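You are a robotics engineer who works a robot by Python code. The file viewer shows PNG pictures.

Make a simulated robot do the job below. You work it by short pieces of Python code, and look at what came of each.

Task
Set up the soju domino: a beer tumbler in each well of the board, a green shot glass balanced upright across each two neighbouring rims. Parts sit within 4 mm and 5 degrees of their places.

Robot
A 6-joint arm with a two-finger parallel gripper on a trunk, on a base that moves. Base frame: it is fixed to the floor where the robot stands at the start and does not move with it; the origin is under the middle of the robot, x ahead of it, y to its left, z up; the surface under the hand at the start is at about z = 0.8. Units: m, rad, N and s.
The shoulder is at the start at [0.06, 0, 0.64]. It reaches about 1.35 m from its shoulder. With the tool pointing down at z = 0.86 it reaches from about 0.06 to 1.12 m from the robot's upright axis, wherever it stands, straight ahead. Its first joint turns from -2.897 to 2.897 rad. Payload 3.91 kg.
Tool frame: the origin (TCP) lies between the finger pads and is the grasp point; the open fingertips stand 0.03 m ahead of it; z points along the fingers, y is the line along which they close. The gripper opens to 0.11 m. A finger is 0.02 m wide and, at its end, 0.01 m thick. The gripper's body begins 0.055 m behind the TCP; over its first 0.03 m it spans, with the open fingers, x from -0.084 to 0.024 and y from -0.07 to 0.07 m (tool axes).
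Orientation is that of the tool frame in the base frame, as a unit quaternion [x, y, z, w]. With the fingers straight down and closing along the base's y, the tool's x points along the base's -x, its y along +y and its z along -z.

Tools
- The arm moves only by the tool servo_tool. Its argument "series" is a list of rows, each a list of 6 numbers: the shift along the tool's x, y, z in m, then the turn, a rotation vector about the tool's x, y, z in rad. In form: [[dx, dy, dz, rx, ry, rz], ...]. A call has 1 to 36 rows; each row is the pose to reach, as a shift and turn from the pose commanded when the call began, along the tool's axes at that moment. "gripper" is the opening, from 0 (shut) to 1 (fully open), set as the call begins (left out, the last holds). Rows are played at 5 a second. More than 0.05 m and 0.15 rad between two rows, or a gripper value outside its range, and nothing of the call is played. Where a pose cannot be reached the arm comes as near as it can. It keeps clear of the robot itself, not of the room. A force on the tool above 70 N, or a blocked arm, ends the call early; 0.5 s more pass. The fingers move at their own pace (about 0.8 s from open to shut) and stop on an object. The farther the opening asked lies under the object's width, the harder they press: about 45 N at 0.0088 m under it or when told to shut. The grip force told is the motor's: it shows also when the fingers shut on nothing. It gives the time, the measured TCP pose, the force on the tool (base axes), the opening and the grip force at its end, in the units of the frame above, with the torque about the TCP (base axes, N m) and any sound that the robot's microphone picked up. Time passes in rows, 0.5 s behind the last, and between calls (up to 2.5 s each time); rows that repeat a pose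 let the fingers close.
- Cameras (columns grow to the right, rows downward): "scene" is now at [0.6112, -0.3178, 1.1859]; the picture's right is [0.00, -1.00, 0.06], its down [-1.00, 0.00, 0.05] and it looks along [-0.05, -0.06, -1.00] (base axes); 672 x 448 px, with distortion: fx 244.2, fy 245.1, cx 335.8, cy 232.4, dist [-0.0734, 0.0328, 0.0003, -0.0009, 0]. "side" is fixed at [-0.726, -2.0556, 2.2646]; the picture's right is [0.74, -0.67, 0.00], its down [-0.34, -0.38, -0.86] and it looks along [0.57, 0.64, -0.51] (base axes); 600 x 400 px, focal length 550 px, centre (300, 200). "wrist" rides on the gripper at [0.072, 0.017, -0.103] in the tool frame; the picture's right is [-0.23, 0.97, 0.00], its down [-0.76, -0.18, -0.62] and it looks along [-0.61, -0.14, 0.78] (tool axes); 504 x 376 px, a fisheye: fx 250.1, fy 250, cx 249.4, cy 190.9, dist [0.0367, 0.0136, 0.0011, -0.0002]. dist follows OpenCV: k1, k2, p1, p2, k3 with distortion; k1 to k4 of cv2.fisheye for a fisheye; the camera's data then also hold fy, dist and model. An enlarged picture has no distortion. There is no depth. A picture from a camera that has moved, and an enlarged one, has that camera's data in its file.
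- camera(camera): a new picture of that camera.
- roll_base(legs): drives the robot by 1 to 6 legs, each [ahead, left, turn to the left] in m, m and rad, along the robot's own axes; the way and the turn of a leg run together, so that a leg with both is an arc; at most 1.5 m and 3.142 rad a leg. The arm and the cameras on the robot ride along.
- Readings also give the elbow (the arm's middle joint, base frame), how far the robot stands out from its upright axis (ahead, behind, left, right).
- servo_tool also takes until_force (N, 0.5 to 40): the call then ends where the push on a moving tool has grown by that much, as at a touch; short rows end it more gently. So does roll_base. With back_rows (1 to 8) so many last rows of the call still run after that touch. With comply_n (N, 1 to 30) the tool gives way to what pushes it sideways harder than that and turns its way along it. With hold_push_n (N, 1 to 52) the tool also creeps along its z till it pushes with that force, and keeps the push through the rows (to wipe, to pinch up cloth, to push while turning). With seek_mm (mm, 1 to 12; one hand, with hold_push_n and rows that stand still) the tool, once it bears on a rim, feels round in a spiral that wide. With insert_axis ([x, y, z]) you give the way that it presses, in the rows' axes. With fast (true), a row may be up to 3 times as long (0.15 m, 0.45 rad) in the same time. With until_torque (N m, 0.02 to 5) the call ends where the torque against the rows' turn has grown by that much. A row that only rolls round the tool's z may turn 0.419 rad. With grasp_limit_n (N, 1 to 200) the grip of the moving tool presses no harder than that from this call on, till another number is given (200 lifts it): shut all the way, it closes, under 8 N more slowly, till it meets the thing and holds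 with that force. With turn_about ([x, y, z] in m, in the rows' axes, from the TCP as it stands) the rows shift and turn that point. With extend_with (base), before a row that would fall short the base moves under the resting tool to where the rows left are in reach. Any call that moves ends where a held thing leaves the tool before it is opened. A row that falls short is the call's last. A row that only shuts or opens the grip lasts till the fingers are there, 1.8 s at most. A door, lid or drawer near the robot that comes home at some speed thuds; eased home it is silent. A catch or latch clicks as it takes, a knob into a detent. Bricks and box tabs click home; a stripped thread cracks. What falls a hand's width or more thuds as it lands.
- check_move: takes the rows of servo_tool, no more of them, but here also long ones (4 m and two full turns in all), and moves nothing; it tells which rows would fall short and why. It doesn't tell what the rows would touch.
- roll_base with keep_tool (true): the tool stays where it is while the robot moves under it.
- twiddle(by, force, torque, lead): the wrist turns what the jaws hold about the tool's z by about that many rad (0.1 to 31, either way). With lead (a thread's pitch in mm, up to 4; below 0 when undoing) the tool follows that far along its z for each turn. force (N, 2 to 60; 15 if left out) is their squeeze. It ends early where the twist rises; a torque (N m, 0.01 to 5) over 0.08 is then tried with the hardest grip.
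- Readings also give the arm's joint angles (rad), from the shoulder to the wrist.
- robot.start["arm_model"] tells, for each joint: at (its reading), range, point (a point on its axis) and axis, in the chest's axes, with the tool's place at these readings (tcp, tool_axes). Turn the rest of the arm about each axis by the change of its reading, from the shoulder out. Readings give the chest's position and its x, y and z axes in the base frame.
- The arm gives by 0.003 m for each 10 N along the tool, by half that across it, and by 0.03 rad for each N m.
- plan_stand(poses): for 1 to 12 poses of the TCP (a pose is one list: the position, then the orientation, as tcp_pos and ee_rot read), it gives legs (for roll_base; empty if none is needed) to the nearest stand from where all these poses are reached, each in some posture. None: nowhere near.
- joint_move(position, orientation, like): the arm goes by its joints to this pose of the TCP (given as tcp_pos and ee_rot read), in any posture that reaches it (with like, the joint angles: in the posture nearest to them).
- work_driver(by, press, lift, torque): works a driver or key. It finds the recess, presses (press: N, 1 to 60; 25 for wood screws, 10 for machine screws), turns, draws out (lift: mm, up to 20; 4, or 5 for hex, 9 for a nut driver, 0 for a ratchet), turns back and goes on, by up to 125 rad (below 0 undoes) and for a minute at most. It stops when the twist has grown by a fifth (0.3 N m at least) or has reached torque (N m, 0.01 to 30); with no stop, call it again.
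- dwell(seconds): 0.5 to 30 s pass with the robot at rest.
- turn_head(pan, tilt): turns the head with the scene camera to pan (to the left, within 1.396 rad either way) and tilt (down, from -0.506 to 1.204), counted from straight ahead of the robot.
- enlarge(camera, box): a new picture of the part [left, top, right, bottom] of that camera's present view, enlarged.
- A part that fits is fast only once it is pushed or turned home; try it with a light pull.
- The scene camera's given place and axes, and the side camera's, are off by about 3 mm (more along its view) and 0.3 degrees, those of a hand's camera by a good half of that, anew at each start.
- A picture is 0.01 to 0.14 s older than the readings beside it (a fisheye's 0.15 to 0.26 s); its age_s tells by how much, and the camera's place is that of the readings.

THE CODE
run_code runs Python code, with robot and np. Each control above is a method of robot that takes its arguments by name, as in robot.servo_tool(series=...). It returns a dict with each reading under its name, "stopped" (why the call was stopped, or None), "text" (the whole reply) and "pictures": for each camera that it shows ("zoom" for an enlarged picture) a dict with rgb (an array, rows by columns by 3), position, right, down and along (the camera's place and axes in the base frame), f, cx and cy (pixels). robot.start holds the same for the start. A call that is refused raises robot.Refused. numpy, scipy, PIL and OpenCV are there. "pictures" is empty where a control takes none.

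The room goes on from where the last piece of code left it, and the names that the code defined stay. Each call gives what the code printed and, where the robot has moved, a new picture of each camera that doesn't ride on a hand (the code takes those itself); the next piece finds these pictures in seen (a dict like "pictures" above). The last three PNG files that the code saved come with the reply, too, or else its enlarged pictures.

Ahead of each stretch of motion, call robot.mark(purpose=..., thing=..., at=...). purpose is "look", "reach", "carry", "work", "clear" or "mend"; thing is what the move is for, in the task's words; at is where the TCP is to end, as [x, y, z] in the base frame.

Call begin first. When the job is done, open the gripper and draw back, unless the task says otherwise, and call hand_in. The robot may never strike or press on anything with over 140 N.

Request:
begin()

```text
The code runs in /workdir/runs/start0.
time: 0.0
tcp_pos: [0.5048, -0.3129, 1.1472]
ee_rot: [0.001, 1.0, 0.0, 0.0]
wrist_force: [-0.2, 0.3, 0.1]
torque: [-0.01, 0.01, 0.01]
finger_gap: 0.1098
grip_force: 0.0
joint angles: [0.613, -0.07, 0.0, 1.506, 0.0, 1.703, -0.613]
elbow: [0.0622, -0.0034, 1.2351]
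robot x, y, heading: [-0.0017, 0.0007, -0.001]
stands out: [0.629, 0.305, 0.305, 0.382]
chest position: [0.0618, -0.0003, 0.6388]
chest axes: [[1.0, 0.0, -0.0023], [0.0, 1.0, 0.001], [0.0023, -0.001, 1.0]]
head pan, tilt: [-0.058, 0.047]
at 0 s; pictures: scene, side
```

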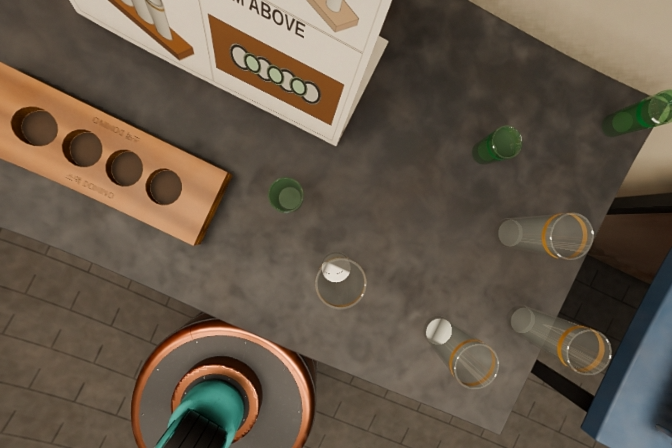

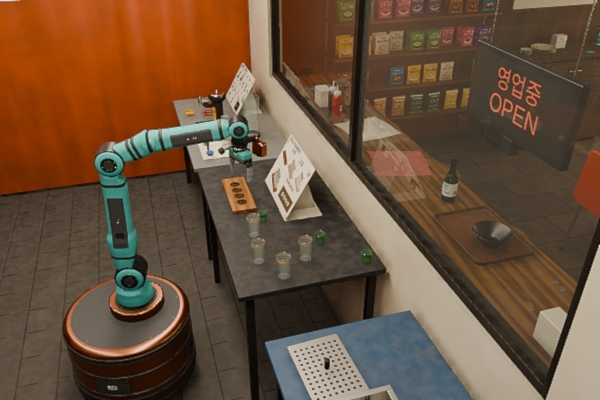

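```python
import pprint
s=robot.start
for k,v in s.items():
    if k=='pictures':
        for c,p in v.items():
            print(c,{a:(b if a!='rgb' else b.shape) for a,b in p.items()})
    else: print(k, v)
from PIL import Image
r=robot.camera(camera='wrist')
p=r['pictures']['wrist']
print({a:(b if a!='rgb' else b.shape) for a,b in p.items()})
Image.fromarray(p['rgb']).resize((1008,752),Image.LANCZOS).save('w.png')
r=robot.enlarge(camera='side',box=[200,110,400,310])
p=r['pictures']['zoom']
print({a:(b if a!='rgb' else b.shape) for a,b in p.items()})
Image.fromarray(p['rgb']).save('z.png')
```

```text
stopped None
text time: 0.0
tcp_pos: [0.5048, -0.3129, 1.1472]
ee_rot: [0.001, 1.0, 0.0, 0.0]
wrist_force: [-0.2, 0.3, 0.1]
torque: [-0.01, 0.01, 0.01]
finger_gap: 0.1098
grip_force: 0.0
joint angles: [0.613, -0.07, 0.0, 1.506, 0.0, 1.703, -0.613]
elbow: [0.0622, -0.0034, 1.2351]
robot x, y, heading: [-0.0017, 0.0007, -0.001]
stands out: [0.629, 0.305, 0.305, 0.382]
chest position: [0.0618, -0.0003, 0.6388]
chest axes: [[1.0, 0.0, -0.0023], [0.0, 1.0, 0.001], [0.0023, -0.001, 1.0]]
head pan, tilt: [-0.058, 0.047]
time 0.0
tcp_pos [0.5048, -0.3129, 1.1472]
ee_rot [0.001, 1.0, 0.0, 0.0]
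wrist_force [-0.2, 0.3, 0.1]
torque [-0.01, 0.01, 0.01]
finger_gap 0.1098
grip_force 0.0
joint angles [0.613, -0.07, 0.0, 1.506, 0.0, 1.703, -0.613]
elbow [0.0622, -0.0034, 1.2351]
robot x, y, heading [-0.0017, 0.0007, -0.001]
stands out [0.629, 0.305, 0.305, 0.382]
chest position [0.0618, -0.0003, 0.6388]
chest axes [[1.0, 0.0, -0.0023], [0.0, 1.0, 0.001], [0.0023, -0.001, 1.0]]
head pan, tilt [-0.058, 0.047]
scene {'position': array([ 0.6112, -0.3178,  1.1859]), 'right': array([ 1.000e-04, -9.984e-01,  5.730e-02]), 'down': array([-0.9989,  0.0026,  0.0474]), 'along': array([-0.0475, -0.0573, -0.9972]), 'f': 244.2, 'cx': 335.8, 'cy': 232.4, 'fy': 245.1, 'dist': array([-0.0734,  0.0328,  0.0003, -0.0009,  0.    ]), 'model': 'radial', 'age_s': 0.068, 'rgb': (448, 672, 3)}
wrist {'position': array([ 0.4333, -0.2965,  1.2495]), 'right': array([2.284e-01, 9.736e-01, 7.000e-04]), 'down': array([ 0.7615, -0.1792,  0.6229]), 'along': array([ 0.6065, -0.1417, -0.7824]), 'f': 250.1, 'cx': 249.4, 'cy': 190.9, 'fy': 250.0, 'dist': array([ 0.0367,  0.0136,  0.0011, -0.0002]), 'model': 'fisheye', 'age_s': 0.252, 'rgb': (376, 504, 3)}
side {'position': array([-0.726 , -2.0556,  2.2646]), 'right': array([ 0.7435, -0.6688,  0.    ]), 'down': array([-0.3442, -0.3827, -0.8574]), 'along': array([ 0.5734,  0.6374, -0.5147]), 'f': 549.5, 'cx': 300.0, 'cy': 200.0, 'age_s': 0.092, 'rgb': (400, 600, 3)}
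arm_model {'at': [0.61296, -0.06946, 0.0, 1.50552, 0.00052, 1.70414, -0.61296], 'range': [[-2.86234, 2.86234], [-1.46608, 2.05949], [0.0, 0.0], [0.03491, 2.56563], [-2.86234, 2.86234], [-2.00713, 2.00713], [-3.00197, 3.00197]], 'point': [[-0.0011, 0.0005, -0.1493], [-0.0015, 0.0006, 0.0007], [-0.012, 0.0079, 0.178], [0.0012, -0.0016, 0.5953], [0.1378, -0.0978, 0.665], [0.4393, -0.3099, 0.7159], [0.4396, -0.31, 0.6459]], 'axis': [[0.0023, -0.001, -1.0], [0.5753, 0.8179, 0.0005], [0.0, 0.0, 0.0], [0.5753, 0.8179, 0.0005], [0.8102, -0.57, 0.1368], [0.5753, 0.818, 0.001], [0.0038, -0.0014, -1.0]], 'slides': [False, False, False, False, False, False, False], 'tcp': [0.4401, -0.3102, 0.5109], 'tool_axes': [[-1.0, -0.0001, -0.0038], [-0.0001, 1.0, -0.0014], [0.0038, -0.0014, -1.0]]}
{'position': array([ 0.4333, -0.2965,  1.2495]), 'right': array([2.284e-01, 9.736e-01, 7.000e-04]), 'down': array([ 0.7615, -0.1792,  0.6229]), 'along': array([ 0.6065, -0.1417, -0.7824]), 'f': 250.1, 'cx': 249.4, 'cy': 190.9, 'fy': 250.0, 'dist': array([ 0.0367,  0.0136,  0.0011, -0.0002]), 'model': 'fisheye', 'age_s': 0.252, 'rgb': (376, 504, 3)}
{'position': array([-0.726 , -2.0556,  2.2646]), 'right': array([ 0.7435, -0.6688,  0.    ]), 'down': array([-0.3442, -0.3827, -0.8574]), 'along': array([ 0.5734,  0.6374, -0.5147]), 'f': 1099.0, 'cx': 300.0, 'cy': 180.0, 'age_s': 0.092, 'rgb': (400, 600, 3)}
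at 0 s; pictures: w.png, z.png
```

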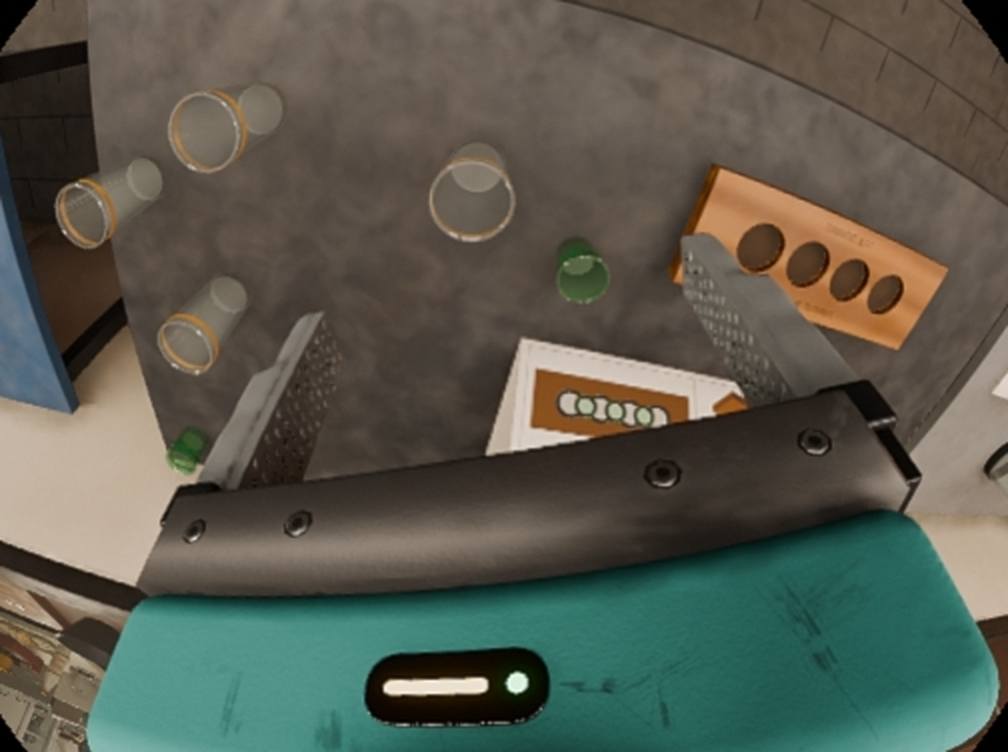

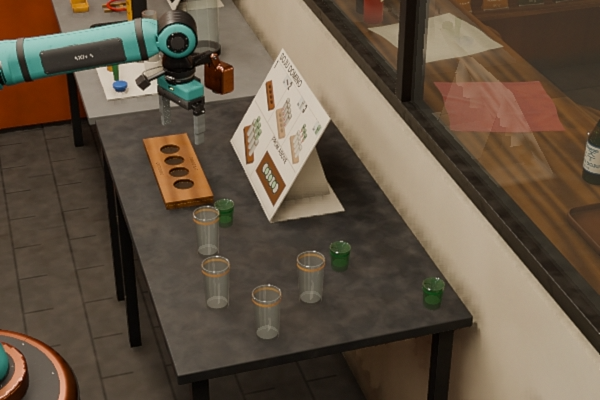

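```python
def zoom(cam,box,name=None):
    r=robot.enlarge(camera=cam,box=box)
    p=r['pictures']['zoom']
    if name: Image.fromarray(p['rgb']).save(name)
    return p
def info(p): return {a:(b if a!='rgb' else b.shape) for a,b in p.items()}
Z={}
Z['sign']=zoom('side',[245,125,345,225],'a.png');print(info(Z['sign']))
Z['board']=zoom('scene',[0,60,250,260],'b.png');print(info(Z['board']))
Z['sign2']=zoom('scene',[70,0,400,160],'c.png');print(info(Z['sign2']))
```

```text
{'position': array([-0.726 , -2.0556,  2.2646]), 'right': array([ 0.7435, -0.6688,  0.    ]), 'down': array([-0.3442, -0.3827, -0.8574]), 'along': array([ 0.5734,  0.6374, -0.5147]), 'f': 2198.0, 'cx': 320.0, 'cy': 300.0, 'age_s': 0.092, 'rgb': (400, 600, 3)}
{'position': array([ 0.6112, -0.3178,  1.1859]), 'right': array([ 1.000e-04, -9.984e-01,  5.730e-02]), 'down': array([-0.9989,  0.0026,  0.0474]), 'along': array([-0.0475, -0.0573, -0.9972]), 'f': 528.1, 'cx': 787.8, 'cy': 386.4, 'age_s': 0.068, 'rgb': (448, 672, 3)}
{'position': array([ 0.6112, -0.3178,  1.1859]), 'right': array([ 1.000e-04, -9.984e-01,  5.730e-02]), 'down': array([-0.9989,  0.0026,  0.0474]), 'along': array([-0.0475, -0.0573, -0.9972]), 'f': 478.4, 'cx': 540.2, 'cy': 475.7, 'age_s': 0.068, 'rgb': (448, 672, 3)}
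at 0 s; pictures: a.png, b.png, c.png
```

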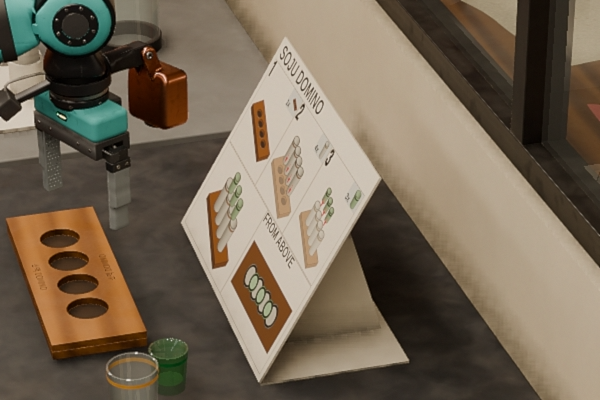

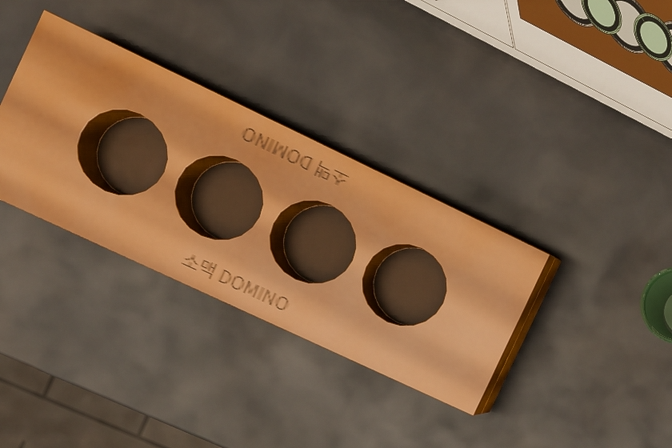

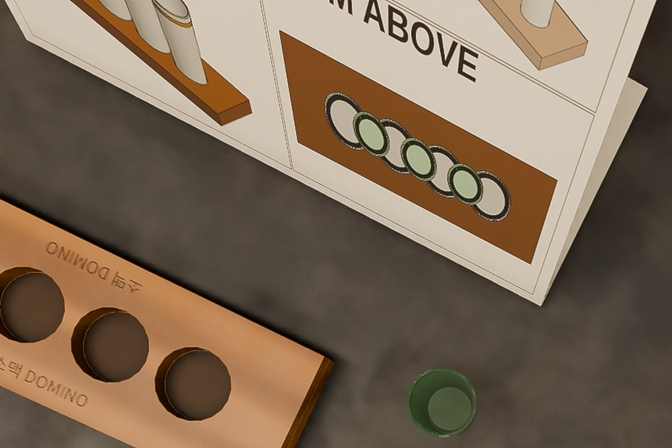

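```python
Z['t1']=zoom('scene',[255,165,405,320],'a.png');print(info(Z['t1']))
Z['t23']=zoom('scene',[410,280,630,400],'b.png');print(info(Z['t23']))
Z['t4']=zoom('scene',[460,80,672,270],'c.png');print(info(Z['t4']))
```

```text
{'position': array([ 0.6112, -0.3178,  1.1859]), 'right': array([ 1.000e-04, -9.984e-01,  5.730e-02]), 'down': array([-0.9989,  0.0026,  0.0474]), 'along': array([-0.0475, -0.0573, -0.9972]), 'f': 698.6, 'cx': 352.6, 'cy': 194.5, 'age_s': 0.068, 'rgb': (448, 672, 3)}
{'position': array([ 0.6112, -0.3178,  1.1859]), 'right': array([ 1.000e-04, -9.984e-01,  5.730e-02]), 'down': array([-0.9989,  0.0026,  0.0474]), 'along': array([-0.0475, -0.0573, -0.9972]), 'f': 712.2, 'cx': -218.7, 'cy': -99.9, 'age_s': 0.068, 'rgb': (448, 672, 3)}
{'position': array([ 0.6112, -0.3178,  1.1859]), 'right': array([ 1.000e-04, -9.984e-01,  5.730e-02]), 'down': array([-0.9989,  0.0026,  0.0474]), 'along': array([-0.0475, -0.0573, -0.9972]), 'f': 554.1, 'cx': -154.8, 'cy': 359.3, 'age_s': 0.068, 'rgb': (448, 672, 3)}
at 0 s; pictures: a.png, b.png, c.png
```

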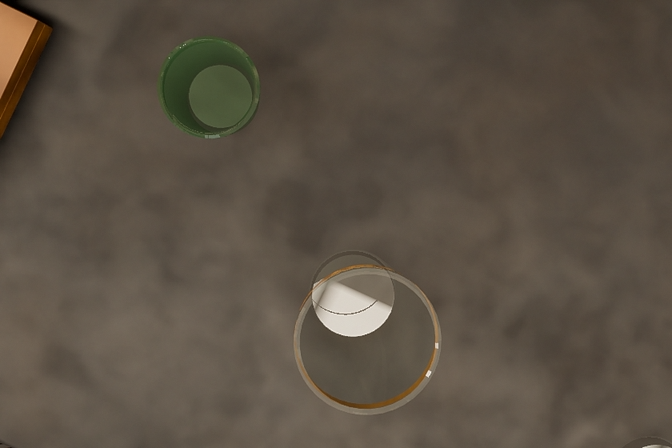

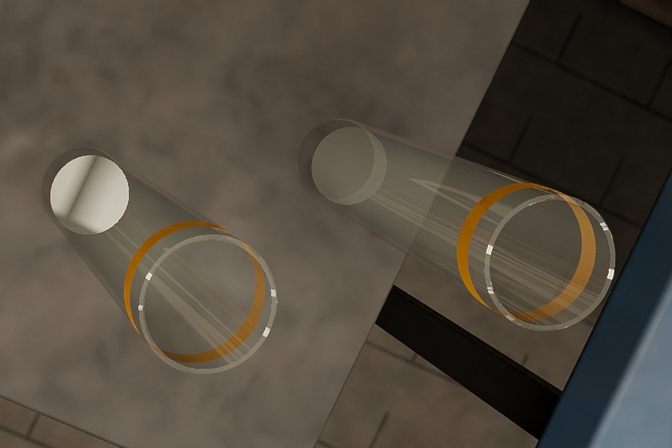

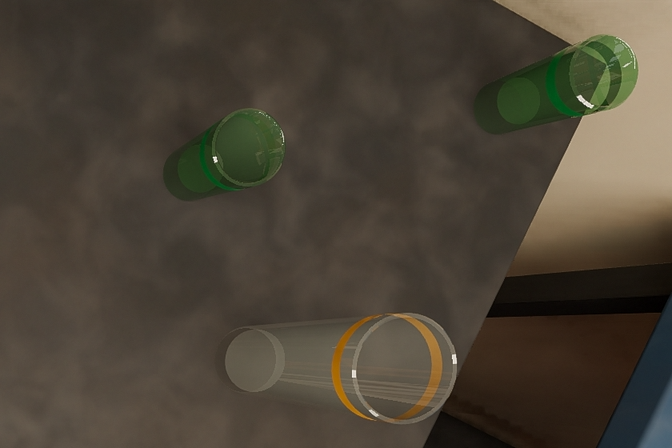

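```python
Z['s1']=zoom('side',[232,200,332,267],'a.png');print(info(Z['s1']))
Z['s2']=zoom('side',[270,220,380,290],'b.png');print(info(Z['s2']))
Z['s3']=zoom('side',[195,165,295,232],'c.png');print(info(Z['s3']))
```

```text
{'position': array([-0.726 , -2.0556,  2.2646]), 'right': array([ 0.7435, -0.6688,  0.    ]), 'down': array([-0.3442, -0.3827, -0.8574]), 'along': array([ 0.5734,  0.6374, -0.5147]), 'f': 3280.6, 'cx': 407.5, 'cy': 0.0, 'age_s': 0.092, 'rgb': (400, 600, 3)}
{'position': array([-0.726 , -2.0556,  2.2646]), 'right': array([ 0.7435, -0.6688,  0.    ]), 'down': array([-0.3442, -0.3827, -0.8574]), 'along': array([ 0.5734,  0.6374, -0.5147]), 'f': 2997.2, 'cx': 163.6, 'cy': -100.0, 'age_s': 0.092, 'rgb': (400, 600, 3)}
{'position': array([-0.726 , -2.0556,  2.2646]), 'right': array([ 0.7435, -0.6688,  0.    ]), 'down': array([-0.3442, -0.3827, -0.8574]), 'along': array([ 0.5734,  0.6374, -0.5147]), 'f': 3280.6, 'cx': 628.4, 'cy': 209.0, 'age_s': 0.092, 'rgb': (400, 600, 3)}
at 0 s; pictures: a.png, b.png, c.png
```

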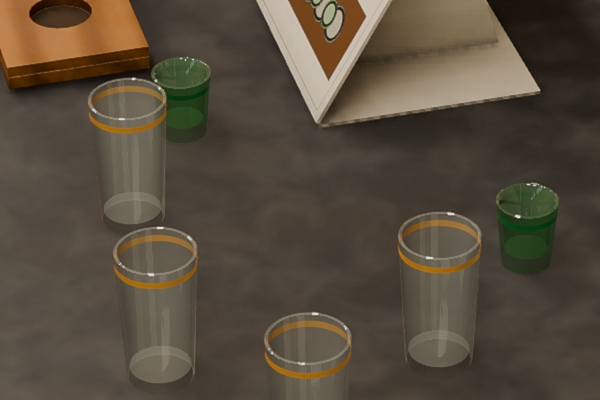

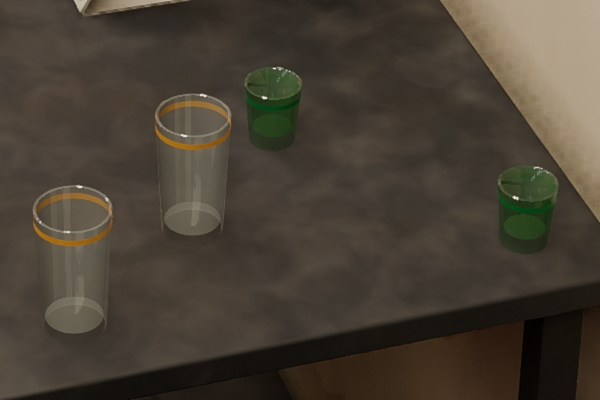

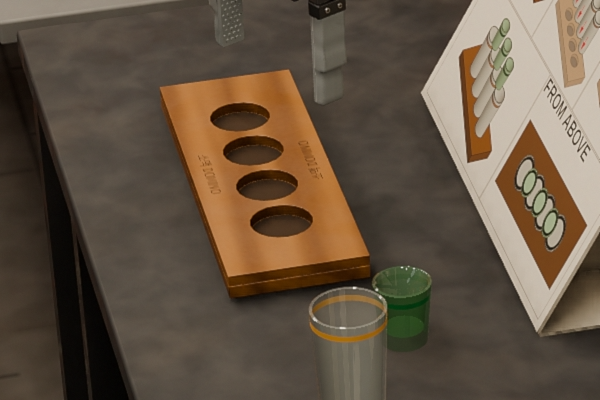

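```python
import cv2
from scipy.optimize import least_squares
from scipy.spatial.transform import Rotation as Rot
np.set_printoptions(precision=4,suppress=True,linewidth=150)
def axes(p):
    M=np.array([p['right'],p['down'],p['along']],float)
    U,_,Vt=np.linalg.svd(M); return U@Vt
def proj(p,X):
    X=np.atleast_2d(X); c=(X-np.array(p['position']))@axes(p).T
    x=c[:,0]/c[:,2]; y=c[:,1]/c[:,2]
    m=p.get('model'); fy=p.get('fy',p['f'])
    if m=='radial':
        k1,k2,p1,p2,k3=p['dist']; r2=x*x+y*y; s=1+k1*r2+k2*r2**2+k3*r2**3
        x,y=x*s+2*p1*x*y+p2*(r2+2*x*x), y*s+p1*(r2+2*y*y)+2*p2*x*y
    elif m=='fisheye':
        k=p['dist']; rr=np.hypot(c[:,0],c[:,1]); th=np.arctan2(rr,c[:,2])
        td=th*(1+k[0]*th**2+k[1]*th**4+k[2]*th**6+k[3]*th**8)
        x=c[:,0]/np.maximum(rr,1e-12)*td; y=c[:,1]/np.maximum(rr,1e-12)*td
    return np.stack([p['f']*x+p['cx'],fy*y+p['cy']],1)
def ray(p,uv):
    uv=np.atleast_2d(np.array(uv,float)); m=p.get('model'); fy=p.get('fy',p['f'])
    K=np.array([[p['f'],0,p['cx']],[0,fy,p['cy']],[0,0,1]])
    if m=='radial': n=cv2.undistortPoints(uv[:,None],K,np.array(p['dist']))[:,0]
    elif m=='fisheye': n=cv2.fisheye.undistortPoints(uv[:,None],K,np.array(p['dist']))[:,0]
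    else: n=(uv-[p['cx'],p['cy']])/[p['f'],fy]
    d=np.c_[n,np.ones(len(n))]@axes(p)
    return d/np.linalg.norm(d,axis=1,keepdims=True)
def onz(p,uv,z):
    d=ray(p,uv); o=np.array(p['position']); return o+d*((z-o[2])/d[:,2])[:,None]
def tri(obs):
    A=np.zeros((3,3));b=np.zeros(3)
    for p,uv in obs:
        d=ray(p,uv)[0];M=np.eye(3)-np.outer(d,d);A+=M;b+=M@np.array(p['position'])
    X=np.linalg.solve(A,b)
    res=[np.linalg.norm(np.cross(X-np.array(p['position']),ray(p,uv)[0])) for p,uv in obs]
    return X,np.array(res)
W0=robot.start['pictures']['wrist']; S0=robot.start['pictures']['scene']; D0=robot.start['pictures']['side']
print('T1 rim',tri([(Z['t1'],(367.5,341)),(Z['s1'],(127.5,99)),(W0,(236,99.5))]))
print('T2 rim',tri([(Z['t23'],(208,304)),(Z['s1'],(155,251)),(W0,(103,65))]))
print('T3 rim',tri([(Z['t23'],(550,262)),(Z['s1'],(308,338)),(W0,(41.5,107))]))
print('T4 rim',tri([(Z['t4'],(404,368)),(Z['s1'],(439.5,235)),(W0,(94,173))]))
print('G1 rim',tri([(Z['t1'],(210.5,88)),(Z['s1'],(181.5,72)),(W0,(291.5,138.5))]))
print('G2 rim',tri([(Z['t4'],(249,147)),(Z['s1'],(527,200))]))
print('G3 rim',tri([(Z['t4'],(604,72)),(Z['s2'],(528,183))]))
for a,b,c in [((122,152),(240,116.5),(442.5,147)),((219,197),(253,150),(424.5,140)),((312,242),(267,185),(404,132)),((404,285),(281.5,221),(380.5,124))]:
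    print('well',tri([(Z['board'],a),(Z['s3'],b),(W0,c)]))
print('corner',tri([(Z['board'],(549,255)),(Z['s3'],(369,256))]))
print('corner',tri([(Z['board'],(474,414)),(Z['s3'],(226,277))]))
print('corner',tri([(Z['board'],(44,10)),(Z['s3'],(290,69))]))
print('corner bot',tri([(Z['board'],(488,412)),(Z['s3'],(231,297))]))
print('sign corner',tri([(Z['sign2'],(541,305)),(Z['s1'],(320,125))]))
```

```text
T1 rim (array([ 0.5351, -0.3387,  0.9036]), array([0.0028, 0.0043, 0.0016]))
T2 rim (array([ 0.4254, -0.5115,  0.9047]), array([0.003 , 0.0038, 0.0016]))
T3 rim (array([ 0.4394, -0.6628,  0.9056]), array([0.003 , 0.0036, 0.0013]))
T4 rim (array([ 0.5905, -0.6315,  0.9058]), array([0.0032, 0.004 , 0.0014]))
G1 rim (array([ 0.6428, -0.2678,  0.8501]), array([0.0036, 0.0048, 0.0012]))
G2 rim (array([ 0.7229, -0.5851,  0.8516]), array([0.0035, 0.0035]))
G3 rim (array([ 0.7755, -0.8208,  0.8512]), array([0.0025, 0.0025]))
well (array([0.7473, 0.0998, 0.8084]), array([0.0019, 0.0052, 0.0036]))
well (array([0.7184, 0.0396, 0.8104]), array([0.0024, 0.0058, 0.0036]))
well (array([ 0.6892, -0.0198,  0.8122]), array([0.0021, 0.0053, 0.0033]))
well (array([ 0.6609, -0.079 ,  0.814 ]), array([0.0022, 0.0054, 0.0034]))
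corner (array([ 0.6803, -0.1733,  0.8135]), array([0.0043, 0.0043]))
corner (array([ 0.5721, -0.1182,  0.8106]), array([0.0044, 0.0044]))
corner (array([0.8434, 0.1581, 0.7968]), array([0.0032, 0.0032]))
corner bot (array([ 0.5727, -0.1201,  0.7924]), array([0.0028, 0.0028]))
sign corner (array([ 0.7263, -0.3391,  0.7976]), array([0.0035, 0.0035]))
at 0 s; pictures: none, as the robot has not moved
```

```python
def pose(r):
    return np.array(r['tcp_pos'],float), Rot.from_quat(r['ee_rot']).as_matrix()
P0,R0=pose(robot.start)
pz=zoom('side',[200,105,300,190])
def draw(p,ptsets,name,scale=2,closed=True):
    im=cv2.resize(p['rgb'],None,fx=scale,fy=scale,interpolation=cv2.INTER_CUBIC).copy()
    for X in ptsets:
        uv=proj(p,X)*scale
        for u in uv:
            if np.all(np.abs(u)<1e4): cv2.circle(im,(int(round(u[0]*16-8)),int(round(u[1]*16-8))),16,(255,0,255),-1,cv2.LINE_AA,4)
    if name: Image.fromarray(im).save(name)
    return im
tp=lambda q:P0+np.atleast_2d(q)@R0.T
box=[[x,y,z] for x in (-.084,.024) for y in (-.07,.07) for z in (-.055,-.085)]
tips=[[x,y,.03] for x in (-.01,.01) for y in (-.065,-.055,.055,.065)]
draw(pz,[tp(box),tp(tips),np.array([S0['position'],W0['position']])],'a.png')
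print(proj(pz,np.array([S0['position'],W0['position']]))*2)
Z['wb']=zoom('wrist',[335,70,485,180],'b.png');print(info(Z['wb']))
Z['wt1']=zoom('wrist',[195,60,325,160],'c.png');print(info(Z['wt1']))
```

```text
[[712.8699 467.5385]
 [365.8709 441.9054]]
{'position': array([ 0.4333, -0.2965,  1.2495]), 'right': array([0.2284, 0.9736, 0.0007]), 'down': array([ 0.7615, -0.1792,  0.6229]), 'along': array([ 0.6065, -0.1417, -0.7824]), 'f': 479.8, 'cx': -170.5, 'cy': 435.7, 'age_s': 0.252, 'rgb': (504, 504, 3)}
{'position': array([ 0.4333, -0.2965,  1.2495]), 'right': array([0.2284, 0.9736, 0.0007]), 'down': array([ 0.7615, -0.1792,  0.6229]), 'along': array([ 0.6065, -0.1417, -0.7824]), 'f': 870.0, 'cx': 208.8, 'cy': 561.2, 'age_s': 0.252, 'rgb': (504, 504, 3)}
at 0 s; pictures: a.png, b.png, c.png
```

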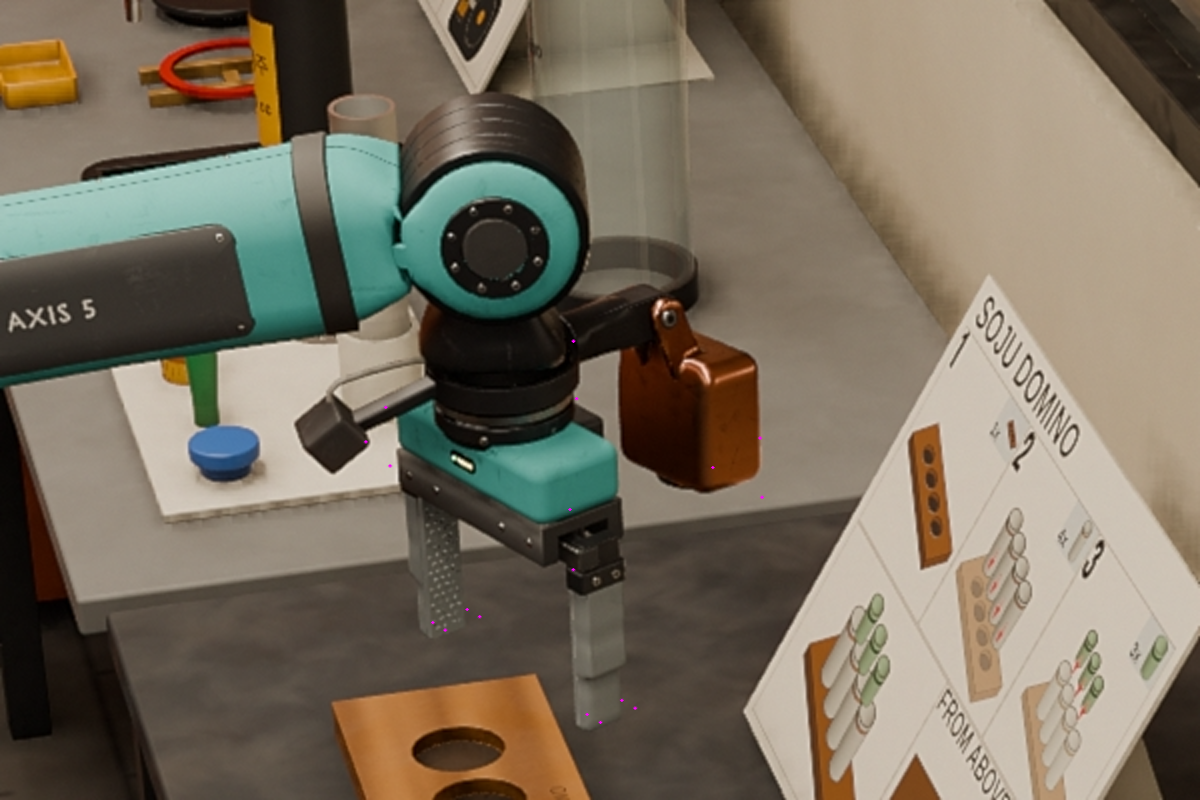

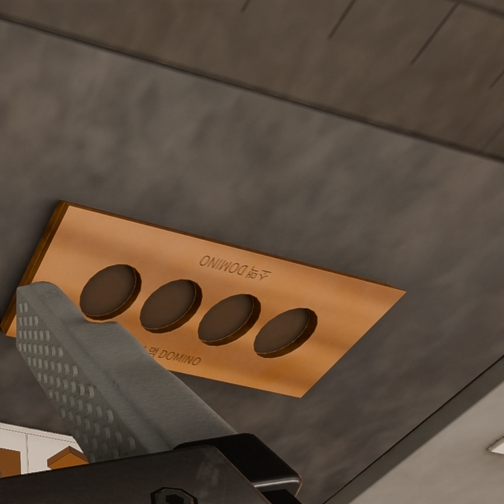

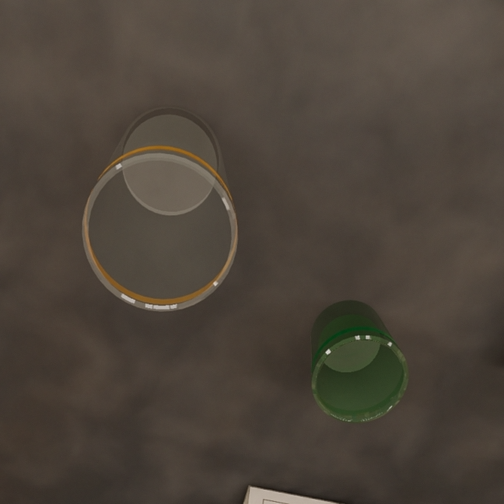

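```python
def circ(c,r,n=72):
    a=np.arange(n)*2*np.pi/n
    return np.array(c)+np.c_[r*np.cos(a),r*np.sin(a),0*a]
def zoom_at(cam,base,pts,margin=4,maxz=6):
    uv=proj(base,pts); H,Wd=base['rgb'].shape[:2]
    lo=uv.min(0)-margin; hi=uv.max(0)+margin; c=(lo+hi)/2
    half=np.maximum((hi-lo)/2,np.array([H,H])/maxz/2)
    lo=c-half;hi=c+half
    box=[int(max(0,lo[0])),int(max(0,lo[1])),int(min(Wd,np.ceil(hi[0]))),int(min(H,np.ceil(hi[1])))]
    return zoom(cam,box)
est={'T1':(0.533,-0.337,0.905),'T2':(0.423,-0.510,0.905),'T3':(0.437,-0.661,0.905),'T4':(0.588,-0.630,0.905),
'G1':(0.640,-0.266,0.851),'G2':(0.720,-0.583,0.851),'G3':(0.773,-0.819,0.851),
'W1':(0.745,0.100,0.812),'W2':(0.716,0.041,0.812),'W3':(0.687,-0.018,0.812),'W4':(0.659,-0.078,0.812)}
rad={'T':0.030,'G':0.024,'W':0.028}
V0={}
for k,c in est.items():
    pts=np.r_[circ(c,rad[k[0]]+.004),circ((c[0],c[1],0.793),rad[k[0]])]
    for cam,b in (('scene',S0),('wrist',W0),('side',D0)):
        try: V0[k,cam]=zoom_at(cam,b,pts)
        except Exception as e: print(k,cam,e)
def sheet(ims,name,cols=3,h=400):
    ims=[cv2.resize(i,(int(i.shape[1]*h/i.shape[0]),h),interpolation=cv2.INTER_AREA) for i in ims]
    rows=[np.concatenate(ims[i:i+cols],1) for i in range(0,len(ims),cols)]
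    w=max(r.shape[1] for r in rows)
    Image.fromarray(np.concatenate([np.pad(r,((0,0),(0,w-r.shape[1]),(0,0))) for r in rows],0)).save(name)
for g,n in (('T','a.png'),('G','b.png'),('W','c.png')):
    sheet([v['rgb'] for (k,c),v in V0.items() if k[0]==g],n)
```

```text
at 0 s; pictures: a.png, b.png, c.png
```

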